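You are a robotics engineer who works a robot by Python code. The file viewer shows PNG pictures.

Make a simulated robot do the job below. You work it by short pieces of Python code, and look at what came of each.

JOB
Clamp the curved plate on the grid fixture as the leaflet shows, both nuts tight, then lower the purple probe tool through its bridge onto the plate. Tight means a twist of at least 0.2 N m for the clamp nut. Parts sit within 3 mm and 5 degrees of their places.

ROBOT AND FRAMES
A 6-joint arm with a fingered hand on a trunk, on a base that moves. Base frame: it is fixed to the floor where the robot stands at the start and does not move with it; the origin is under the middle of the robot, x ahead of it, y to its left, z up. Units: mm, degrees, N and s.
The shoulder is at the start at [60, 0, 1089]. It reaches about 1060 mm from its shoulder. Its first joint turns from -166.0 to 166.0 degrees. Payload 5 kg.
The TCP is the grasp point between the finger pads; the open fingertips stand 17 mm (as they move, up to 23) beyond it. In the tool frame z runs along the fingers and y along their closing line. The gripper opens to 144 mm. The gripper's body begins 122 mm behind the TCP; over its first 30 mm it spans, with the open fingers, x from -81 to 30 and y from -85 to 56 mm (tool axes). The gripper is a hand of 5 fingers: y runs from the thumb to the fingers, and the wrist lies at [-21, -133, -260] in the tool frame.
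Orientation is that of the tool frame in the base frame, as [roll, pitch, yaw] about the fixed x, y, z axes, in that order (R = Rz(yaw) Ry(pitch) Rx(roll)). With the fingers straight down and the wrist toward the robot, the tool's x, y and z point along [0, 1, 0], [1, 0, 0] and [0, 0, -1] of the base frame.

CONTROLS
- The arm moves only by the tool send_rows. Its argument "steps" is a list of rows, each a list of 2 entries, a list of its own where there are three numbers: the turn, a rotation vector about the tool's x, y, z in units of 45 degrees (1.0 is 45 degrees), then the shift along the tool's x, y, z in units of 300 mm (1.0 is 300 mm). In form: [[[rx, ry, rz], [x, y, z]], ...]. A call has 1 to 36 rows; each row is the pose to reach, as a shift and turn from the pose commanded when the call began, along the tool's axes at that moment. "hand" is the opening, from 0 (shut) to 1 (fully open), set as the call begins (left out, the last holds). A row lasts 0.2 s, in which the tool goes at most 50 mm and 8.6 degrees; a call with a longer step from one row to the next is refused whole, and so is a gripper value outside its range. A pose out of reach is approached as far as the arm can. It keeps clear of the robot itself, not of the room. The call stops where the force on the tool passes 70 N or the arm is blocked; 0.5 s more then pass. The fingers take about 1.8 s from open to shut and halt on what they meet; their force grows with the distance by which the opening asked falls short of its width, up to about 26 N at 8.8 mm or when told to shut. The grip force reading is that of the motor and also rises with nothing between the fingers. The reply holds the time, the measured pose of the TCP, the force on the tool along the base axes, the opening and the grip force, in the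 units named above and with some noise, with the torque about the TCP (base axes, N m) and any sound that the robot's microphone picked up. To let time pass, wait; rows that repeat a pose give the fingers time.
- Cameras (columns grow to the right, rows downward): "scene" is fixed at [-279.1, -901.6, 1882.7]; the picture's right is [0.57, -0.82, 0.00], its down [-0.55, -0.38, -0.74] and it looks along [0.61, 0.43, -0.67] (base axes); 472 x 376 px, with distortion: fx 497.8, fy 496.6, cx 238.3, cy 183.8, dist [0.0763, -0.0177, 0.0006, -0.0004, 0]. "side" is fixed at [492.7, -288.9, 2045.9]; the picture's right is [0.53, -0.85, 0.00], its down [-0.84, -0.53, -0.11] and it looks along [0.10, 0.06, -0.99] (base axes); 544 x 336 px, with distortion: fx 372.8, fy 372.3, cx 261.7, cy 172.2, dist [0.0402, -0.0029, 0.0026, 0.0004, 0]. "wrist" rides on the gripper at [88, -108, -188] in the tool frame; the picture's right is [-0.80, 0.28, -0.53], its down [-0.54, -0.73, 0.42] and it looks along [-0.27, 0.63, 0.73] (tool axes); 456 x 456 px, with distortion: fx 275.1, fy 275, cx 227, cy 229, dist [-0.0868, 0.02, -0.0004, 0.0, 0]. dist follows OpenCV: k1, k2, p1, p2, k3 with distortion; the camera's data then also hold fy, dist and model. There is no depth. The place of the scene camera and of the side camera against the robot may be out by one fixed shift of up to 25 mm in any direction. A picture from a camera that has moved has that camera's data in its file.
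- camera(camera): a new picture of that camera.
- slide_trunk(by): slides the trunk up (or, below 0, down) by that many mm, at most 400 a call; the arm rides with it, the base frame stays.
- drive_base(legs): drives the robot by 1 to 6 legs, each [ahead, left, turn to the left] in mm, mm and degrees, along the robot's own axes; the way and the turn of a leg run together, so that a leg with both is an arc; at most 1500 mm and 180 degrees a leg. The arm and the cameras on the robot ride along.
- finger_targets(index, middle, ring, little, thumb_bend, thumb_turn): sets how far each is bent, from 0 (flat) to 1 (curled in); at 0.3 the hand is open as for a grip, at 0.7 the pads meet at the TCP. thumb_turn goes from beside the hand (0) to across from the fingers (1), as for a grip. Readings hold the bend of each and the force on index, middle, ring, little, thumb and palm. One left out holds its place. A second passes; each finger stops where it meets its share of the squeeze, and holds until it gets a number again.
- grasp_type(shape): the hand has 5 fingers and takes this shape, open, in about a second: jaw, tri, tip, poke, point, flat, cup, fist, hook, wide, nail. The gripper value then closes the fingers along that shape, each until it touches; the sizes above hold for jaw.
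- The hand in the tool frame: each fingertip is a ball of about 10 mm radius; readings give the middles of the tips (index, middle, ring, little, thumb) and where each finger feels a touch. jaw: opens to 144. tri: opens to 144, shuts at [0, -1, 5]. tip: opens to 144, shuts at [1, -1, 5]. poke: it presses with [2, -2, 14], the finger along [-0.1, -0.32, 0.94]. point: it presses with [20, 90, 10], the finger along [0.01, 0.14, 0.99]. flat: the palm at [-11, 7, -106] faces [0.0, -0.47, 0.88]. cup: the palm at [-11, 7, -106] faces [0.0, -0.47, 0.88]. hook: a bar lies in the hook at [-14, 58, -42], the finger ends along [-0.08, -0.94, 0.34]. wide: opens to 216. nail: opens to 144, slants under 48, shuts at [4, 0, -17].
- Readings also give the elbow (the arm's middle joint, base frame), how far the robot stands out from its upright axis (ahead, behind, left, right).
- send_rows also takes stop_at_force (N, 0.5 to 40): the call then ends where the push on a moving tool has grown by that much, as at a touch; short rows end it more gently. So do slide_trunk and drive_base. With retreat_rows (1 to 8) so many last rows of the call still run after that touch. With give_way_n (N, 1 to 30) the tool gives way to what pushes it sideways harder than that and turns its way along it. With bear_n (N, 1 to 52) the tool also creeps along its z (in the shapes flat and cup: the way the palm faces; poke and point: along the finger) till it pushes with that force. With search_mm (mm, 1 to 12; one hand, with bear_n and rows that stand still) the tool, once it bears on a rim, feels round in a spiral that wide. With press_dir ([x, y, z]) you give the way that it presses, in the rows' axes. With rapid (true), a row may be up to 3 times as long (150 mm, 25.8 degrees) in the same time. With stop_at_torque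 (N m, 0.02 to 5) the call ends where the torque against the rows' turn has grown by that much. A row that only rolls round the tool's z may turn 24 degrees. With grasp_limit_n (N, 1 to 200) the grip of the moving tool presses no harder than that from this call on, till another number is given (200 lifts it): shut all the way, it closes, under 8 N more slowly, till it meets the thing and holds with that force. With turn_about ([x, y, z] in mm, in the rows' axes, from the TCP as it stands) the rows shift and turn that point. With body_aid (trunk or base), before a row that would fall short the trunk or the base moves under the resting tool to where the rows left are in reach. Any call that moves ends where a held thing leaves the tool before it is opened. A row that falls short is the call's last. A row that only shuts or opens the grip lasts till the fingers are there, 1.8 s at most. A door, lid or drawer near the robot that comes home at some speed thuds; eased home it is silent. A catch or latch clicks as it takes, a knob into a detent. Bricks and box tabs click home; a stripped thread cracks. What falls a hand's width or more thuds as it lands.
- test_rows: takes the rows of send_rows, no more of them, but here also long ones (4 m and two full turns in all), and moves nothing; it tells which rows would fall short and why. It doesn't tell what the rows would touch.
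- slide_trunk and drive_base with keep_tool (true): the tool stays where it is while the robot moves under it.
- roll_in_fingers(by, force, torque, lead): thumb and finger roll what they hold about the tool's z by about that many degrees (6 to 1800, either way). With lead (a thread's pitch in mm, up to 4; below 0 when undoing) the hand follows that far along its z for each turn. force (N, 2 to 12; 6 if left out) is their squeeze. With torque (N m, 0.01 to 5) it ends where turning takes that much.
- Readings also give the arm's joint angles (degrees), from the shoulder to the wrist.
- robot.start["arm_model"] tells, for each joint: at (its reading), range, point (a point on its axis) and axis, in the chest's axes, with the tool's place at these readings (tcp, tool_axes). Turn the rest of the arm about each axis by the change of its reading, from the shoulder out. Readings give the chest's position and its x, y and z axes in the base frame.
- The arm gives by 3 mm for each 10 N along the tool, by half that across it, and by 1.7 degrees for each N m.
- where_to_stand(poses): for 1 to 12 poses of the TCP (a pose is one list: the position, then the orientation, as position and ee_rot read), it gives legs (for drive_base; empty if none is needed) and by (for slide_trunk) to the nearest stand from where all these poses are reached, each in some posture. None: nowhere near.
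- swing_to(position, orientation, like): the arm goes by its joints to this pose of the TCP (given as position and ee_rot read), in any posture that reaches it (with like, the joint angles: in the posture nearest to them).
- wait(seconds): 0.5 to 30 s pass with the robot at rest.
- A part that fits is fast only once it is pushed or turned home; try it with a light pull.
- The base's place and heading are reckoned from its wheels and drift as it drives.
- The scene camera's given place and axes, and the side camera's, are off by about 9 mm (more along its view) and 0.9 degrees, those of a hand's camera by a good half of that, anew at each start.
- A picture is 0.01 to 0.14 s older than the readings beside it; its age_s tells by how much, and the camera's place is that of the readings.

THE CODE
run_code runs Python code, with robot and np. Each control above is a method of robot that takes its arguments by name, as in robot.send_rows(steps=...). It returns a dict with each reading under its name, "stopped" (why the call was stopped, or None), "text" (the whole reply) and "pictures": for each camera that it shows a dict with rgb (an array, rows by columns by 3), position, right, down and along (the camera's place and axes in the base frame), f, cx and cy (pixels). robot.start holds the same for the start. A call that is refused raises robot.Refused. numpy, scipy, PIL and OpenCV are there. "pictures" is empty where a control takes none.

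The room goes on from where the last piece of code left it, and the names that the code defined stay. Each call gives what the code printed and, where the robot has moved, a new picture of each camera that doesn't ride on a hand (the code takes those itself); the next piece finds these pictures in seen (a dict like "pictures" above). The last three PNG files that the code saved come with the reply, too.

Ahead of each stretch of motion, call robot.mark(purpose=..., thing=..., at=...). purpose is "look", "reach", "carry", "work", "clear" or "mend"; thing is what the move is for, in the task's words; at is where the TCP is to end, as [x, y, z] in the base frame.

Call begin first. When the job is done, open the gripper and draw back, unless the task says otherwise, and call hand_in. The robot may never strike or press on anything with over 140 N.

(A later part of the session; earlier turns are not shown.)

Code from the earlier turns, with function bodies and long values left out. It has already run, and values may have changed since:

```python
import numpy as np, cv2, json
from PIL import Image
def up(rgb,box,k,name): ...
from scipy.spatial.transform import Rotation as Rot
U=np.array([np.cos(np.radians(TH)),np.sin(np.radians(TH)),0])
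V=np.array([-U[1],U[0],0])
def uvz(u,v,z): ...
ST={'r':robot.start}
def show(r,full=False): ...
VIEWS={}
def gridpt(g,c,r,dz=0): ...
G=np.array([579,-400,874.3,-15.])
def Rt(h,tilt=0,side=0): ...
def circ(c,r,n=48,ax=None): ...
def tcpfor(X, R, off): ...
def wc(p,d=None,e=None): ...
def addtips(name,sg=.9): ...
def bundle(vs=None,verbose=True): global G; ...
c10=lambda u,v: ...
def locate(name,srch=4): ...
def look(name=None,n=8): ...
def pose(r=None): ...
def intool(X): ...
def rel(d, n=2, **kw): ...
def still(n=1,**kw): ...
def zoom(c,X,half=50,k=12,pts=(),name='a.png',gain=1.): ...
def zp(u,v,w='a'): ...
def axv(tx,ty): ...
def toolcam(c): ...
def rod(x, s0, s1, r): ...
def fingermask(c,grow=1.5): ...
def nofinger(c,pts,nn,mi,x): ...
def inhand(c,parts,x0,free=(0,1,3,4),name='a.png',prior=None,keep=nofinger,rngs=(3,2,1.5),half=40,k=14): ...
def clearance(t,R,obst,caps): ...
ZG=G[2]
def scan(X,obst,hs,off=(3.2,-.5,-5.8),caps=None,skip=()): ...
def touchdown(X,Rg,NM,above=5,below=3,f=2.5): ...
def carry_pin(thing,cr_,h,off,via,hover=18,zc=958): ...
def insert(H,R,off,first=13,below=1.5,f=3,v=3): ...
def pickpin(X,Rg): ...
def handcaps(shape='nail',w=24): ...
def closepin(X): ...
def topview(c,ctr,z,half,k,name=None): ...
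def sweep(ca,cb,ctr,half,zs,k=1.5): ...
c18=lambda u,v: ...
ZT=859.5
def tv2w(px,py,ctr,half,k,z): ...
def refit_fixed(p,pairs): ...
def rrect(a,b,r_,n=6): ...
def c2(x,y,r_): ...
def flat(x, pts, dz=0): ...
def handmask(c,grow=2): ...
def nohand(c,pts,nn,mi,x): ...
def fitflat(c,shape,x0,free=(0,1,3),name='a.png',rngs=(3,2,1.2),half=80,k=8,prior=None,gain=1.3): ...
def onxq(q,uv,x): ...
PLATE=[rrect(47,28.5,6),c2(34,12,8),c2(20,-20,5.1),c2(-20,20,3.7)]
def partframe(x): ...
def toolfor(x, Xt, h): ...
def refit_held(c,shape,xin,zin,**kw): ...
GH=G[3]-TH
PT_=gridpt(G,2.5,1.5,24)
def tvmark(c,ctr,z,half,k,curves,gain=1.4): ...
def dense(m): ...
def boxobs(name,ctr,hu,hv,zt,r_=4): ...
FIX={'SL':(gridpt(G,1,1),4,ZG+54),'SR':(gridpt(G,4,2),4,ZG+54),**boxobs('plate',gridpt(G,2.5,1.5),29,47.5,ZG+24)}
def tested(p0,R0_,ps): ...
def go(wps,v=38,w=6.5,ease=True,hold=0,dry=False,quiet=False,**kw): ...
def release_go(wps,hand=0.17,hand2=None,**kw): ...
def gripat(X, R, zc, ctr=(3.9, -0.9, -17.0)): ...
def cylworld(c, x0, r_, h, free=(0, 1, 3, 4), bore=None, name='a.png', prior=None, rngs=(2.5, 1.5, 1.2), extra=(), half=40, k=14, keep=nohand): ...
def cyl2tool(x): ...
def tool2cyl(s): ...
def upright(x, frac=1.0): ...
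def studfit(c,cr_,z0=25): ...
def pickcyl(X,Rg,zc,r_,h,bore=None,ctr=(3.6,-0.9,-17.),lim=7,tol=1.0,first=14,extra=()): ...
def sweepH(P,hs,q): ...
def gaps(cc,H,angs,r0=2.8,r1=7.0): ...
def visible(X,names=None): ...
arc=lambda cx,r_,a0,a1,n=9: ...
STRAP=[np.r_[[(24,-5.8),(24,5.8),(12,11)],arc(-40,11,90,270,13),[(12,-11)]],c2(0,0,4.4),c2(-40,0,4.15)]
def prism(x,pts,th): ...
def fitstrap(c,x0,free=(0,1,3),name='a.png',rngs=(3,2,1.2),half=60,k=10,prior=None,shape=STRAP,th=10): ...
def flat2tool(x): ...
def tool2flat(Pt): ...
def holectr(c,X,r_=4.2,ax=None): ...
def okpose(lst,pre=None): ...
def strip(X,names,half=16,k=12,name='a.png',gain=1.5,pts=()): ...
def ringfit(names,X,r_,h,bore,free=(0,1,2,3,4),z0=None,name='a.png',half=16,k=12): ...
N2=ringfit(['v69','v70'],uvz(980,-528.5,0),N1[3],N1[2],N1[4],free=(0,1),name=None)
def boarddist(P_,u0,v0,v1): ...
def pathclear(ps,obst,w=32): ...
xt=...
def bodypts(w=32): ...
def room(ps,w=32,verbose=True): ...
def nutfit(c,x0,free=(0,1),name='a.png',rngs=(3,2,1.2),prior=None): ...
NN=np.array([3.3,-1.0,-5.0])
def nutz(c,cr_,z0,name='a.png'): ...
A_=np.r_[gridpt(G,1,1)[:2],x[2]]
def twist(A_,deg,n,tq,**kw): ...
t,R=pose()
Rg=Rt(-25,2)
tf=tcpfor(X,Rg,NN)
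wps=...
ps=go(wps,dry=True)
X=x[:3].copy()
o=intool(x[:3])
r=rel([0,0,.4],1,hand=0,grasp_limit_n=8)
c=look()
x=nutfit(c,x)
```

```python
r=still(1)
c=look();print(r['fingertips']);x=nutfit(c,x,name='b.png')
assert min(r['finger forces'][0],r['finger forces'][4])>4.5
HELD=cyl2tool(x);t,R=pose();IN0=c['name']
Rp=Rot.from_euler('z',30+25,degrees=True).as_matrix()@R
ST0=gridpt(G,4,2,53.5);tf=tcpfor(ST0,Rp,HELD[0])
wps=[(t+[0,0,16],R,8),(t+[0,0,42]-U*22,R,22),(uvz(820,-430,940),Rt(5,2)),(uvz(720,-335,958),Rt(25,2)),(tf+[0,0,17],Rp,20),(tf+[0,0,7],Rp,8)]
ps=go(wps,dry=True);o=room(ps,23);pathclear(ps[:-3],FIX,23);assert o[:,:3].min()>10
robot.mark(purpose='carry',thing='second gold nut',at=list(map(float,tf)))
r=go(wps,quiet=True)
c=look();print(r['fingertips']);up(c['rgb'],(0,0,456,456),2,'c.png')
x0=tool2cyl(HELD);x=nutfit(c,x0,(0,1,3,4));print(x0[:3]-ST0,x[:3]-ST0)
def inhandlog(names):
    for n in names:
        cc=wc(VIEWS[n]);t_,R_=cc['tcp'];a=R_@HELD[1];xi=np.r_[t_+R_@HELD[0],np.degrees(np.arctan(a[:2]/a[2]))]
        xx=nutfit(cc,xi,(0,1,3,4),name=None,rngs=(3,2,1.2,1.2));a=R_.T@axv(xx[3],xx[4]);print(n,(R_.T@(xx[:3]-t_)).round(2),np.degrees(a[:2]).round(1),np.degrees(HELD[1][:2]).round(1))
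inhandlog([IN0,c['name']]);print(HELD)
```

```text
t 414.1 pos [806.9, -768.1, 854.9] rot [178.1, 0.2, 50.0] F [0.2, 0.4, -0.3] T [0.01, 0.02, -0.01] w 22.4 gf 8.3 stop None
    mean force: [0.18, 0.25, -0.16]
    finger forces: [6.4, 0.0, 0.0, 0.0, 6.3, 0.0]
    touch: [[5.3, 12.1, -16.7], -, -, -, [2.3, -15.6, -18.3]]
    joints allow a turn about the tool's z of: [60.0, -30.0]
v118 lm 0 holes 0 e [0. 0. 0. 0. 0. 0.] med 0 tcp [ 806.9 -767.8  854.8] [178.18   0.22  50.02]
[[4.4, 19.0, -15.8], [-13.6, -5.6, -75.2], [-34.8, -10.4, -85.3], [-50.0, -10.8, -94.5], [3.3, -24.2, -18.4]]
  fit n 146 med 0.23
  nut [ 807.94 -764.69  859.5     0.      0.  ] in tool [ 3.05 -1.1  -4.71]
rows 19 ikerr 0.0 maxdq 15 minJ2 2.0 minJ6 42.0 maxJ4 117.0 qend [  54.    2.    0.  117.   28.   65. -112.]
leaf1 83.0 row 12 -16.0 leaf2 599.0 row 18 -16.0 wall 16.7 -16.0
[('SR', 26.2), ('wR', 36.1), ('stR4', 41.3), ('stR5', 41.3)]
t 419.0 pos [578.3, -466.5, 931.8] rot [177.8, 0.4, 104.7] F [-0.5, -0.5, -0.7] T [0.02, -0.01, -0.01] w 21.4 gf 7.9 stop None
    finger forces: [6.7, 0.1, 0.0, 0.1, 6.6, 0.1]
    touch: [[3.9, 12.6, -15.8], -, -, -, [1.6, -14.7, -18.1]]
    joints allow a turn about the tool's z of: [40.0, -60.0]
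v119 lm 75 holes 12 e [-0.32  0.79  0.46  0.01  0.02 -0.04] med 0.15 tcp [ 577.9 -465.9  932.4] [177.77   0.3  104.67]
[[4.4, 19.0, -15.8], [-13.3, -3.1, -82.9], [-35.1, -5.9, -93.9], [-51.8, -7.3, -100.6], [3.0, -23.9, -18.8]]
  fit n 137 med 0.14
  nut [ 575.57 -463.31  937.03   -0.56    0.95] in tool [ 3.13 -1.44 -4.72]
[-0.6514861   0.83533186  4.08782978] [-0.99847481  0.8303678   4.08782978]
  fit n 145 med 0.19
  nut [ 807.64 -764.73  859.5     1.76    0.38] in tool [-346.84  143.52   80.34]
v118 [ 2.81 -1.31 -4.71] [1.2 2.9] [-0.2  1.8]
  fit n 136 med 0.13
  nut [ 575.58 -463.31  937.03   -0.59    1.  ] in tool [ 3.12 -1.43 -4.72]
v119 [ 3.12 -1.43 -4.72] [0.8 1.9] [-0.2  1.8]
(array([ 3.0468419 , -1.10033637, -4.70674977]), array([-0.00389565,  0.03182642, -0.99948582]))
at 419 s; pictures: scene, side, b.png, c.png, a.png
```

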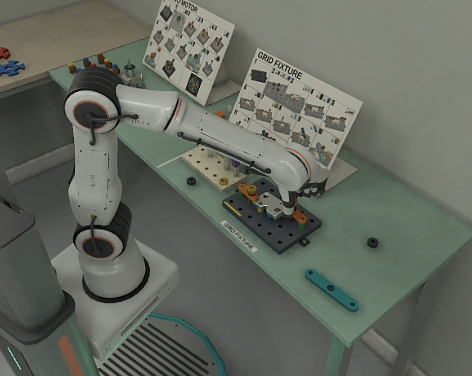

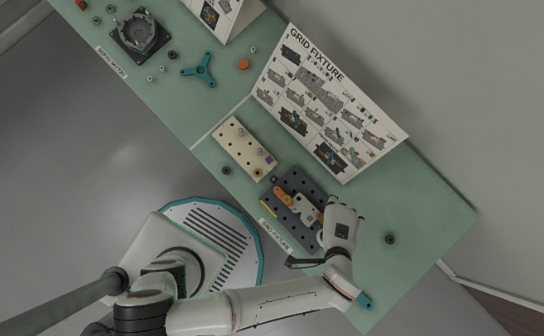

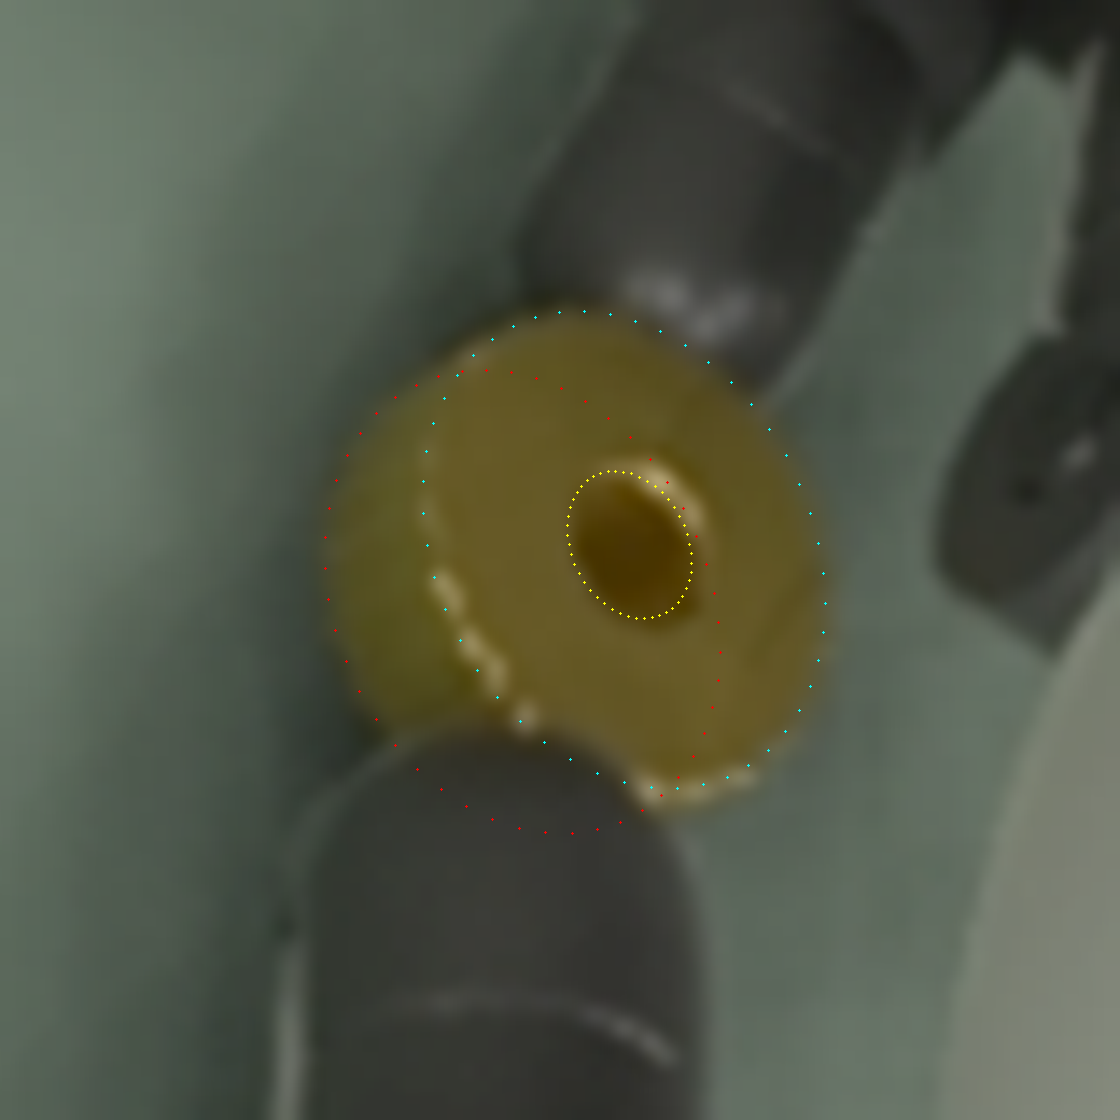

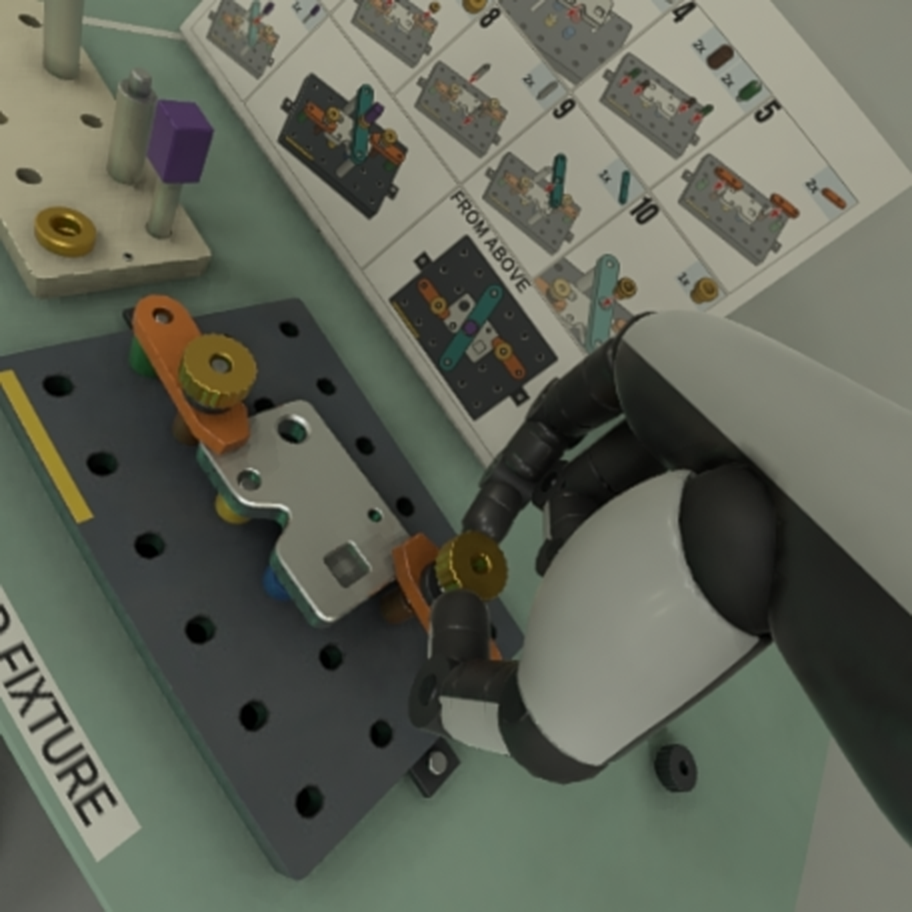

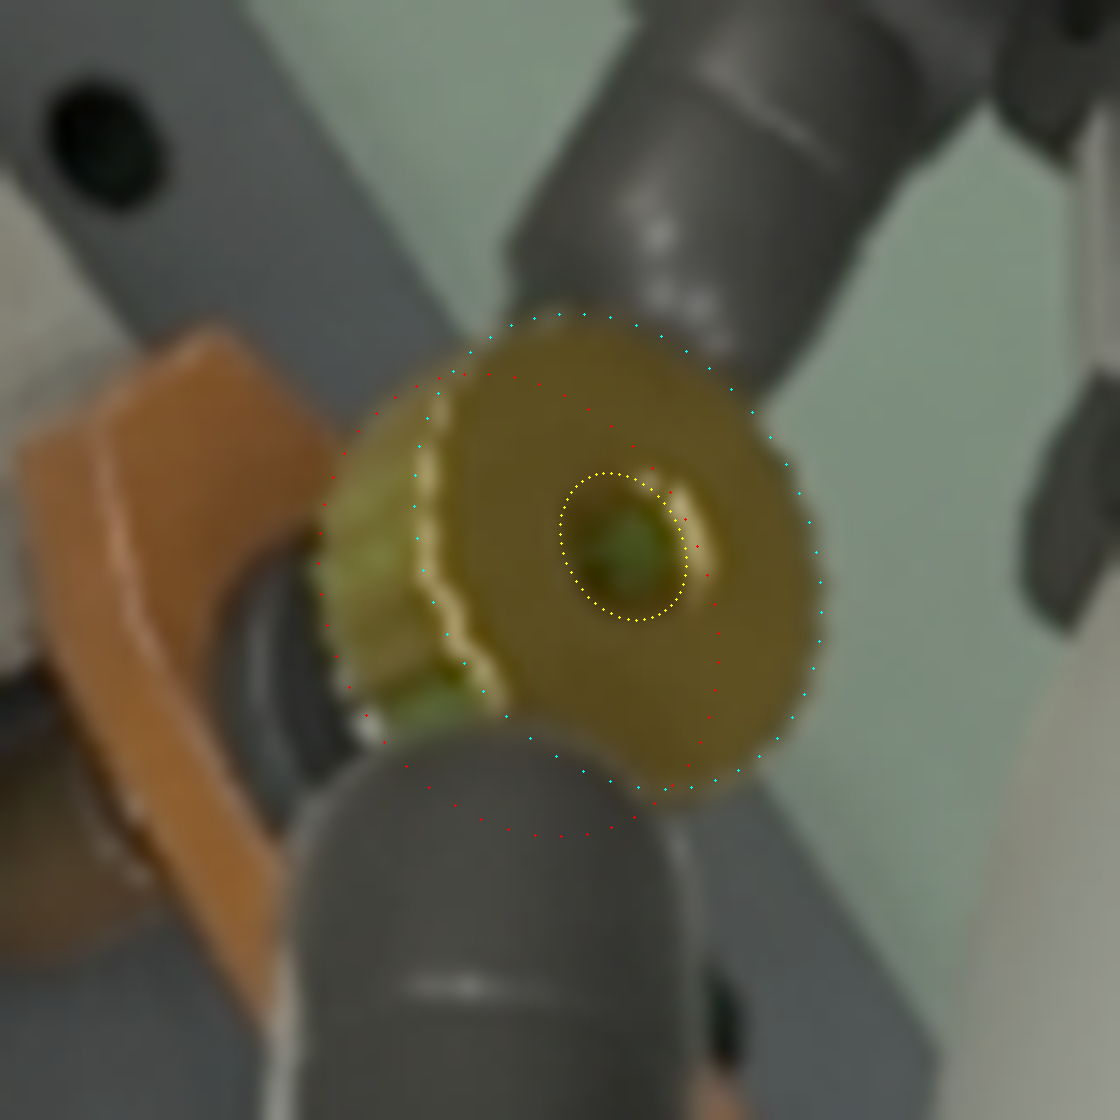

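```python
HELD=(np.array([3.2,-1.5,-4.8]),HELD[1])
x=tool2cyl(HELD);Ru=upright(x,.7);tf=tcpfor(ST0,Ru,HELD[0])
r=go([(tf+[0,0,2],Ru,1.3),(tf+[0,0,-4],Ru,2.0),(tf+[0,0,-10],Ru,2.5)],ease=False,stop_at_force=2.2,quiet=True)
c=look();x0=tool2cyl(HELD);x=nutz(c,(4,2),46);print(x0-np.r_[ST0,0,0])
```

```text
t 421.3 pos [579.5, -466.9, 921.5] rot [178.2, 0.3, 105.1] F [-0.8, -0.9, 0.5] T [0.01, -0.01, 0.0] w 21.3 gf 7.8 stop stopped in row 8: the force on the tool changed by as much as was asked; the commanded pose now lies on the row's line, as far along as the tool got
    finger forces: [6.9, 0.0, 0.1, 0.0, 6.9, 0.1]
    touch: [[4.0, 12.2, -15.8], -, -, -, [2.7, -14.5, -18.3]]
    joints allow a turn about the tool's z of: [40.0, -60.0]
    stopped in row 8: the force on the tool changed by as much as was asked; the commanded pose now lies on the row's line, as far along as the tool got
v120 lm 73 holes 11 e [-0.27  0.24 -0.05 -0.08  0.01  0.01] med 0.15 tcp [ 579.9 -467.1  921.7] [178.24   0.41 105.17]
  fit n 153 med 0.31
  nut [ 576.56 -464.14  927.57    0.      0.  ] in tool [ 3.7  -2.27 -5.96]
nut bottom 47.68
[ 0.91120271 -0.27861766 -6.50813189  0.01196798  0.19209119]
at 421 s; pictures: scene, side, a.png
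```

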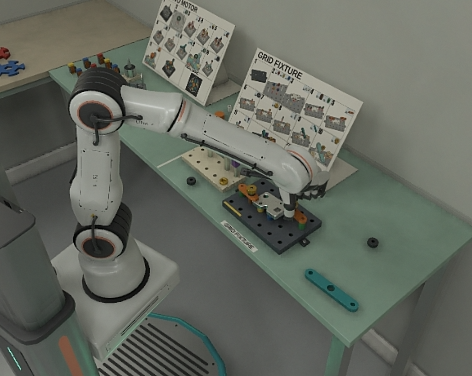

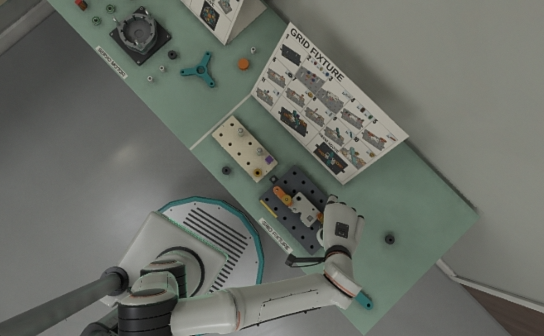

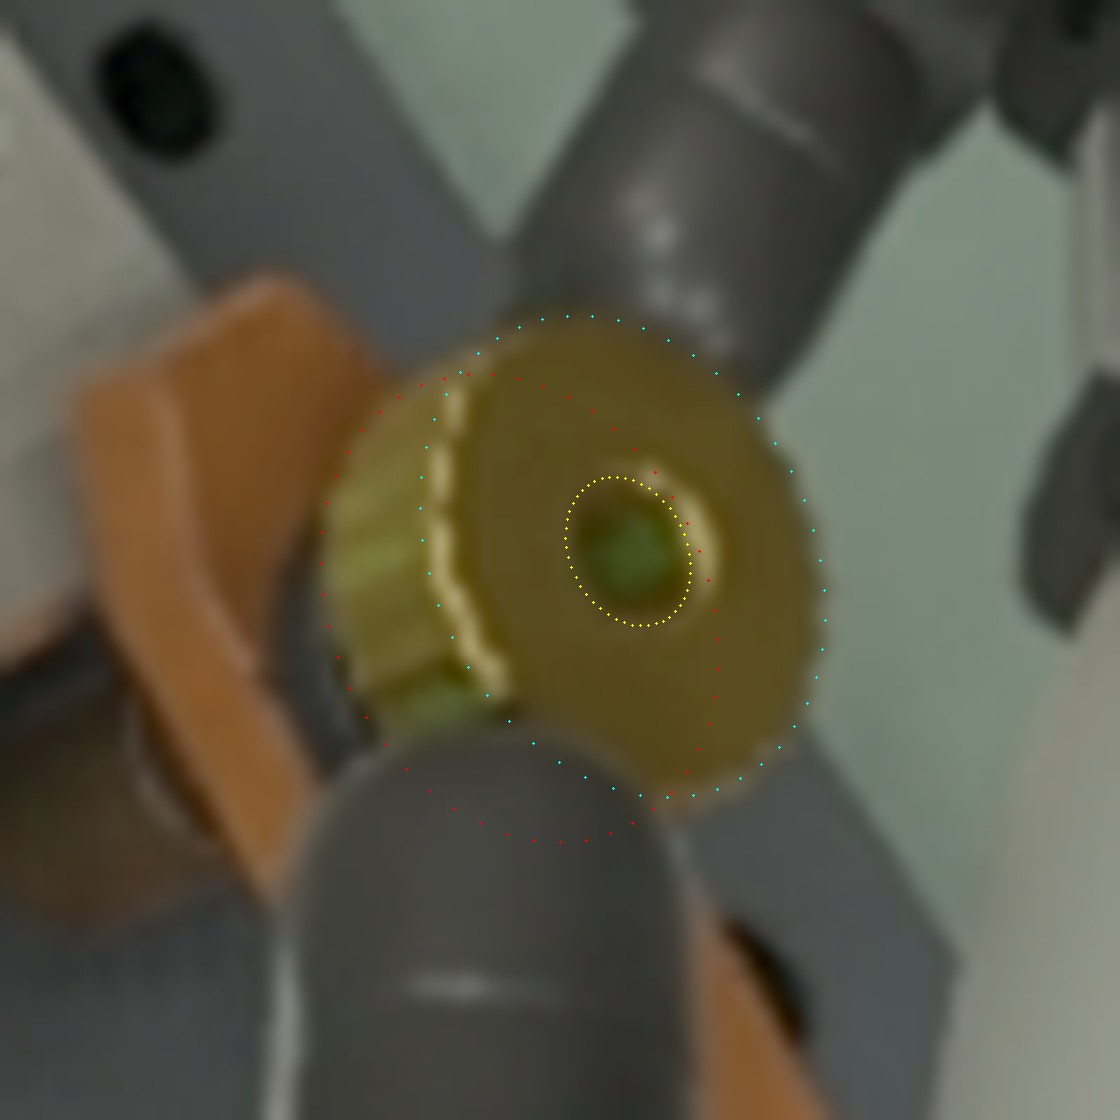

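```python
t,R=pose();robot.mark(purpose='work',thing='second gold nut',at=list(map(float,t-[0,0,6.5])))
r=show(robot.roll_in_fingers(by=360,force=6,torque=0.1,lead=2.0))
c=look();print(r['fingertips']);x=nutz(c,(4,2),45)
```

```text
t 443.7 pos [578.3, -466.6, 919.7] rot [178.2, 0.3, 105.1] F [-0.5, -0.2, -0.1] T [-0.01, 0.0, -0.02] w 28.7 gf 0.0 stop None
    finger forces: [0.0, 0.0, 0.0, 0.0, 0.0, 0.0]
    fingers rolled: 361.0
    strokes: 11
v121 lm 74 holes 11 e [ 0.56  0.69 -0.15 -0.1   0.03  0.04] med 0.14 tcp [ 579.3 -466.4  919.4] [178.25   0.43 105.15]
[[8.8, 23.9, -16.1], [-13.6, -5.1, -72.5], [-35.2, -8.0, -83.3], [-51.7, -9.8, -92.1], [-3.0, -26.9, -17.9]]
  fit n 156 med 0.29
  nut [ 576.56 -464.14  927.53    0.      0.  ] in tool [ 2.87 -1.83 -8.19]
nut bottom 47.65
at 444 s; pictures: scene, side, a.png
```

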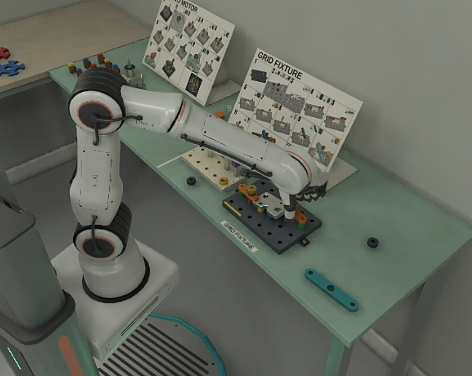

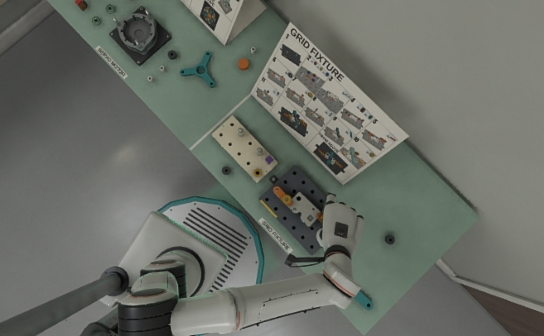

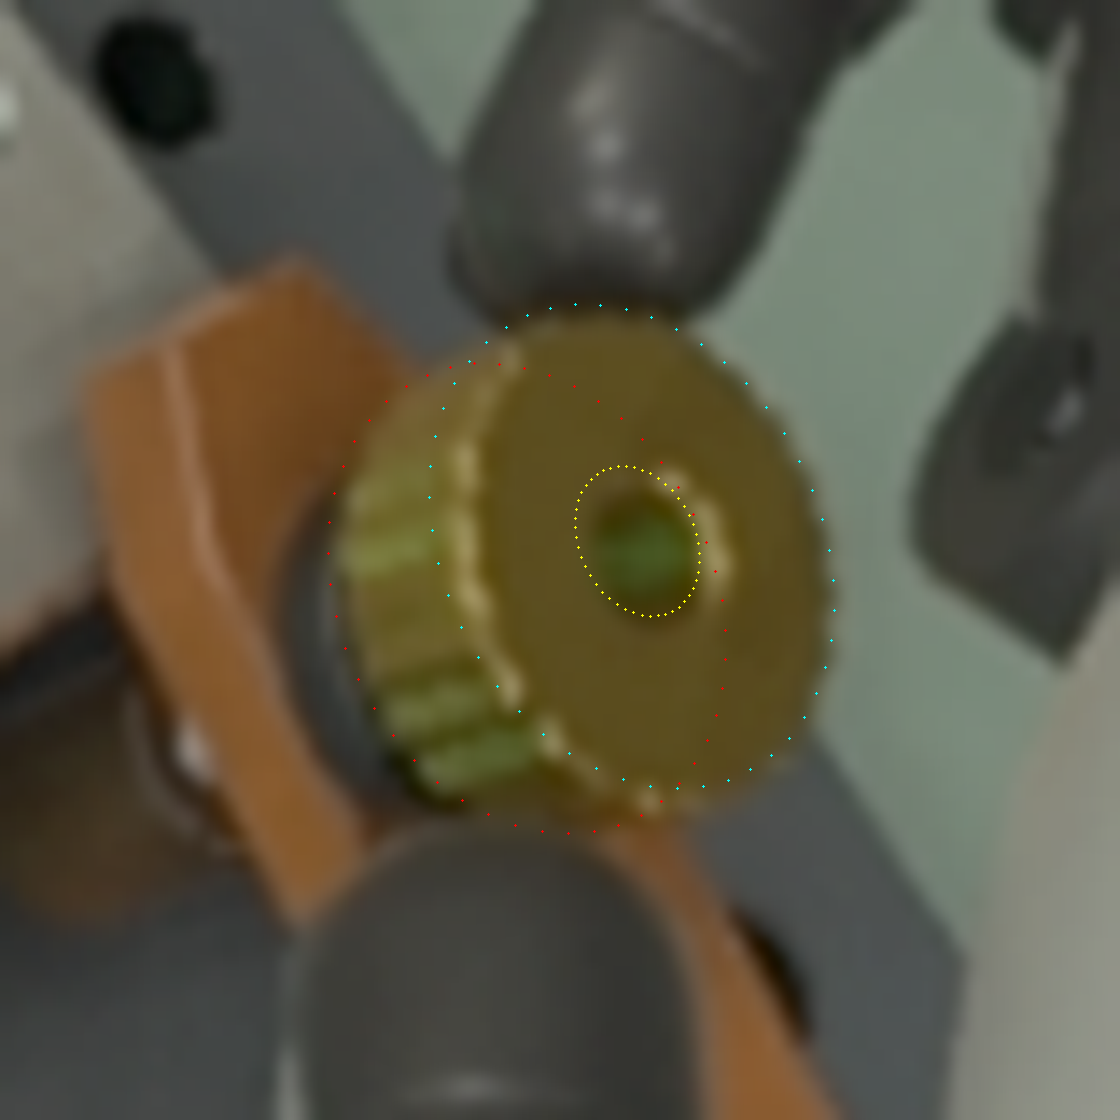

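```python
c=look(n=16)
SRs=np.r_[gridpt(G,4,2,35),GH,0,0]
dn=lambda P_:np.concatenate([np.linspace(a,b,max(2,int(np.linalg.norm(a-b)/1.5))) for a,b in zip(P_,np.roll(P_,-1,0))])
P1=[dn(flat(SRs,STRAP[0])),dn(flat(SRs,STRAP[0],-10)),circ(gridpt(G,4,2,35),10.8),circ(gridpt(G,4,2,20),7.7)]
strip(gridpt(G,4,2,35)+V*6,['v89','v119'],36,13,'a.png',pts=P1)
strip(gridpt(G,4,2,35)+V*6,['v120',c['name']],36,13,'b.png',pts=P1)
x2=nutfit(c,np.r_[x[:3],3,-6],(0,1,3,4),name='c.png',rngs=(3,2,1.2,1.2));print(x2[:3]-ST0)
```

```text
v122 lm 74 holes 11 e [ 0.56  0.69 -0.15 -0.1   0.03  0.04] med 0.14 tcp [ 579.3 -466.4  919.4] [178.25   0.43 105.15]
  fit n 189 med 0.24
  nut [ 576.82 -463.25  927.53   -1.61   -7.96] in tool [ 3.65 -1.36 -8.18]
[ 0.25481525  0.8831038  -5.41104274]
at 444 s; pictures: a.png, b.png, c.png
```

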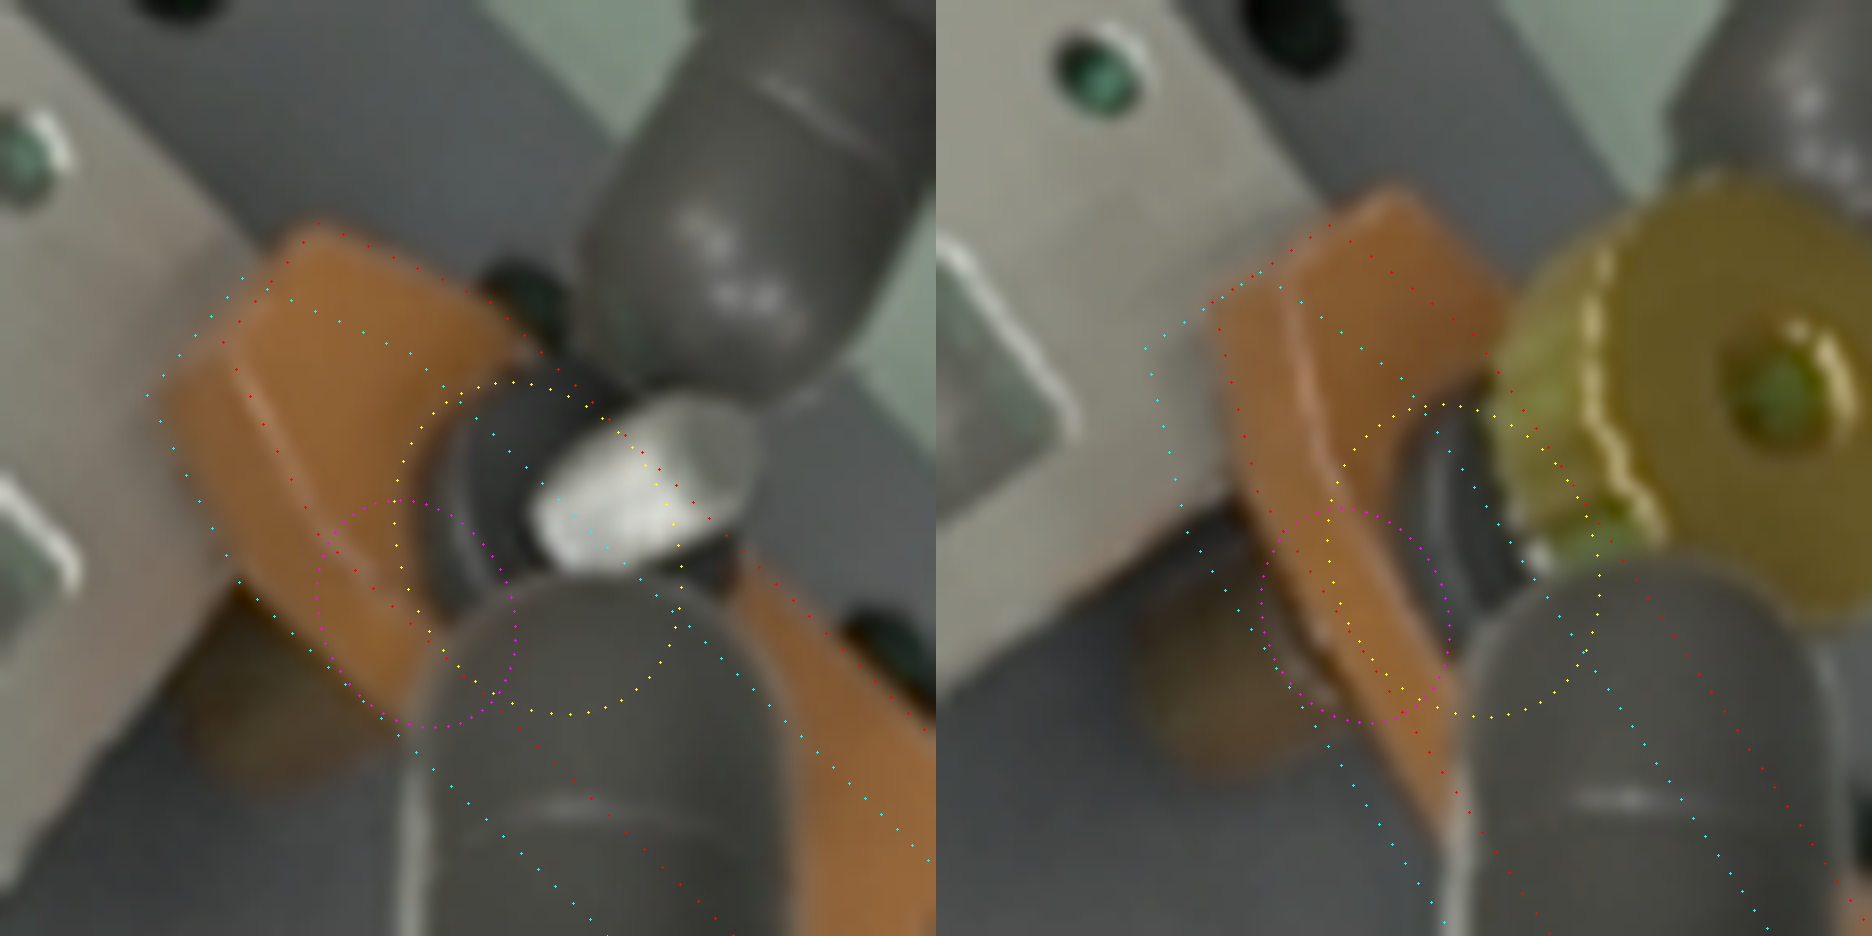

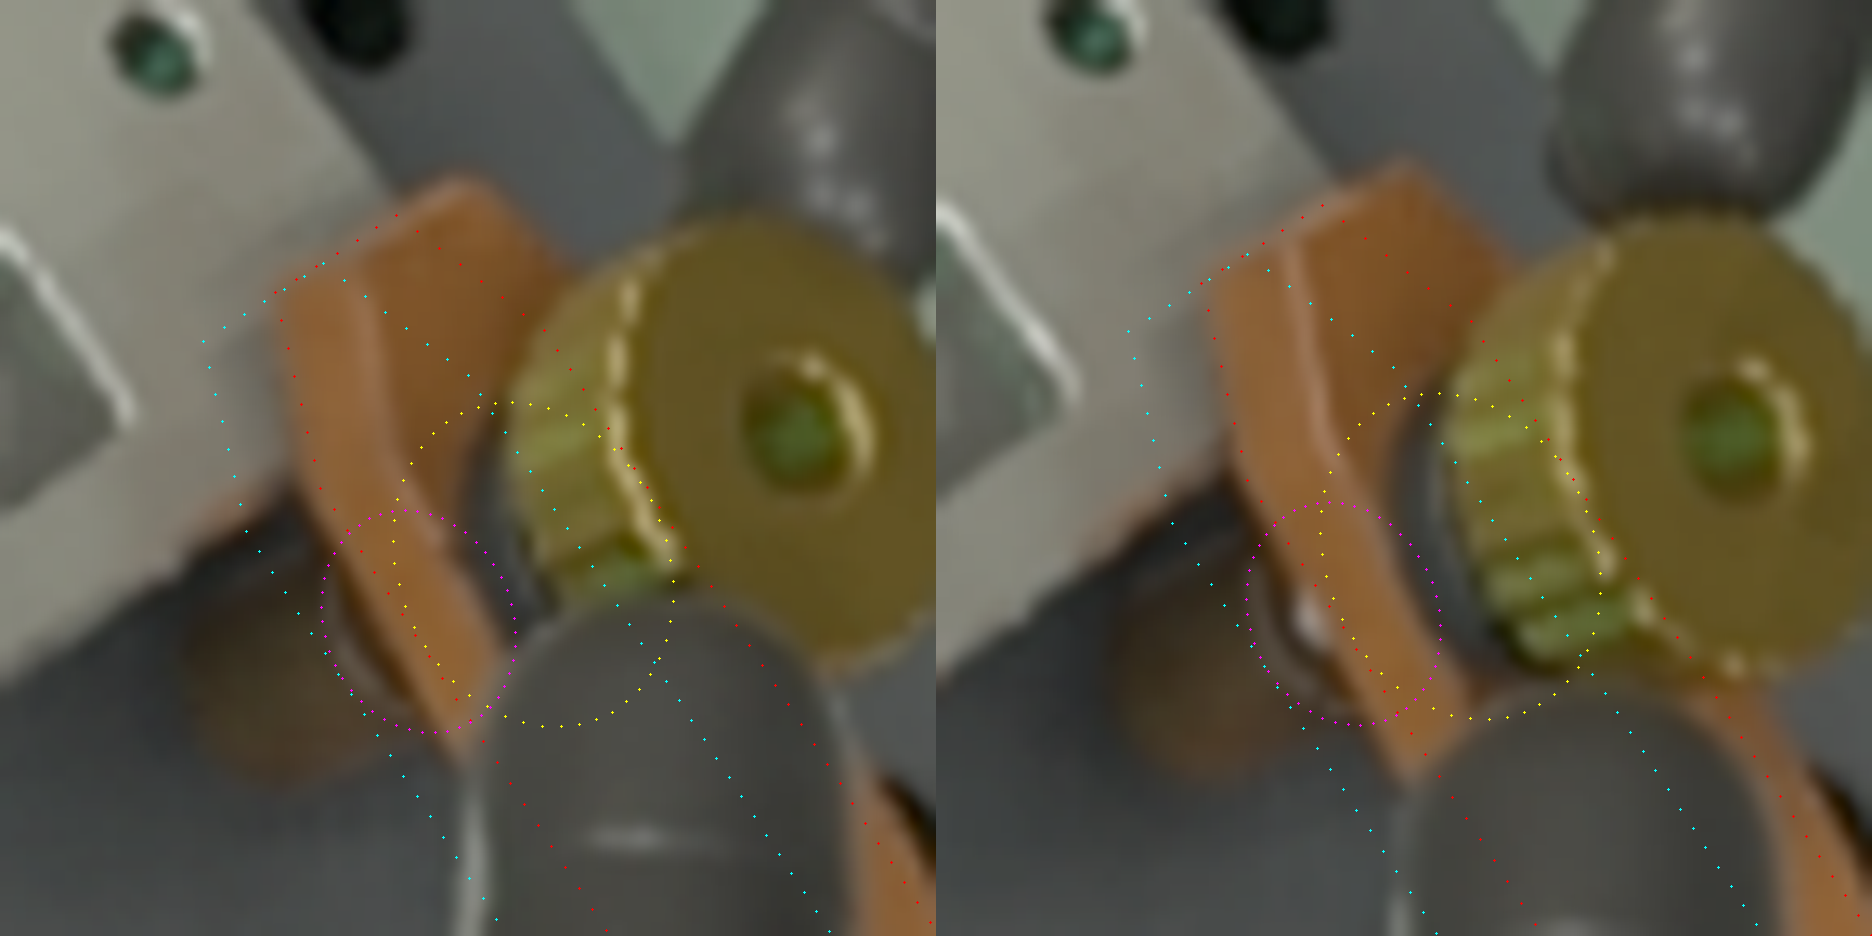

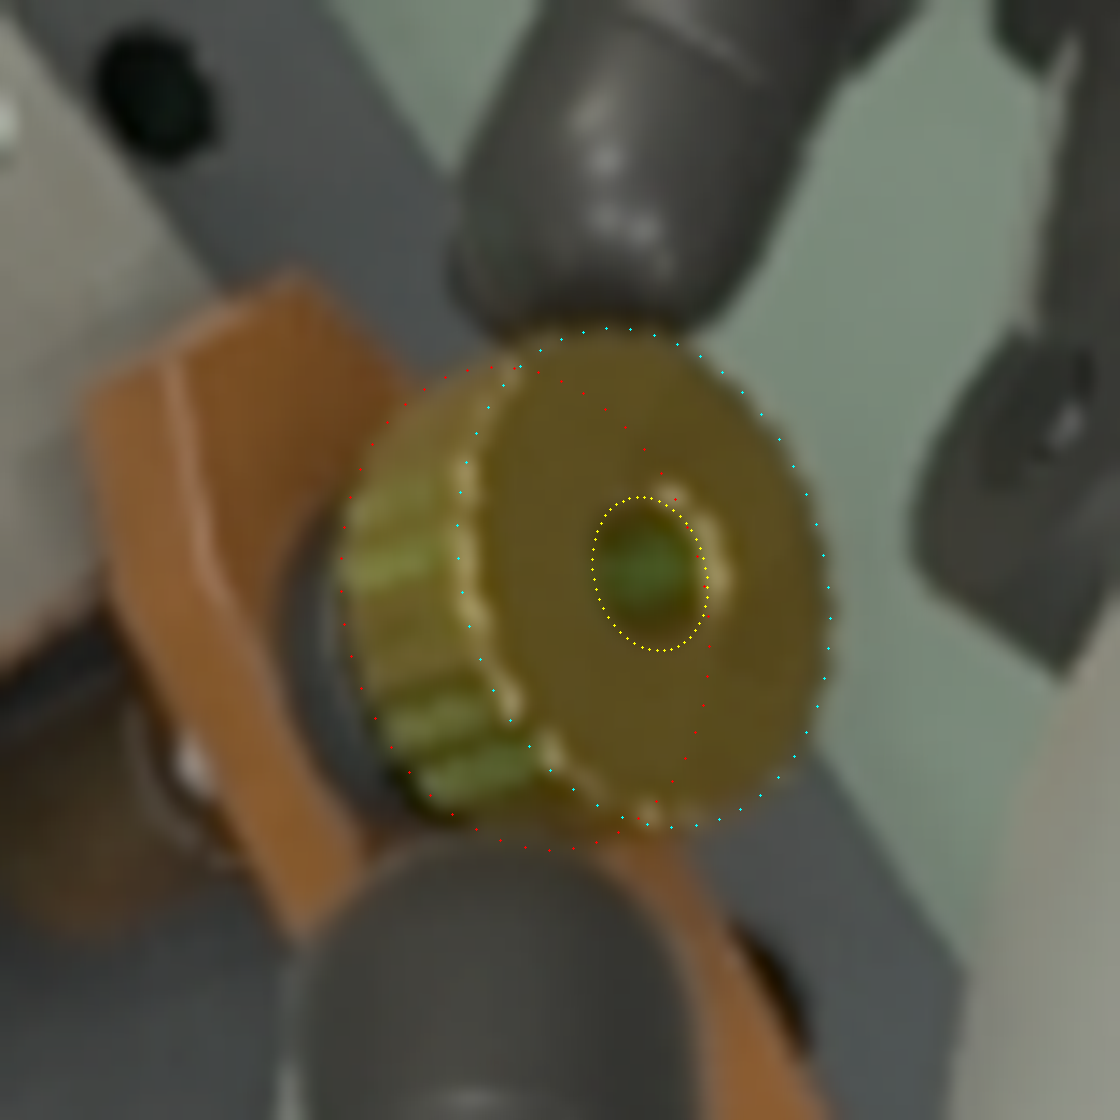

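```python
print([ (i,p_.shape) for i,p_ in enumerate(PLATE)],xt if 'xt' in globals() else None,PT_)
ctr=(657,-245)
ims=[topview(wc(VIEWS[n]),ctr,ZG+24,75,6) for n in ('v88','v122')]
im=np.concatenate(ims,1);Image.fromarray((255*(im/255.)**.75).astype(np.uint8)).save('a.png')
ims=[]
for n in ('v98','v102','v106','v108','v110','v114'):
    cc=wc(VIEWS[n]);zoom(cc,gridpt(G,4,2,35)-V*10,45,7,[dn(flat(SRs,STRAP[0]))],'b.png',1.4);ims.append(np.array(Image.open('b.png')))
Image.fromarray(np.concatenate([np.concatenate(ims[:3],1),np.concatenate(ims[3:],1)],0)).save('b.png')
up(c['rgb'],(60,150,280,370),6,'c.png')
```

```text
[(0, (24, 2)), (1, (32, 2)), (2, (32, 2)), (3, (32, 2))] [929.97711419   6.30277721  23.10562573   6.59118416] [ 572.52555822 -401.01942332  903.44232463]
at 444 s; pictures: a.png, b.png, c.png
```

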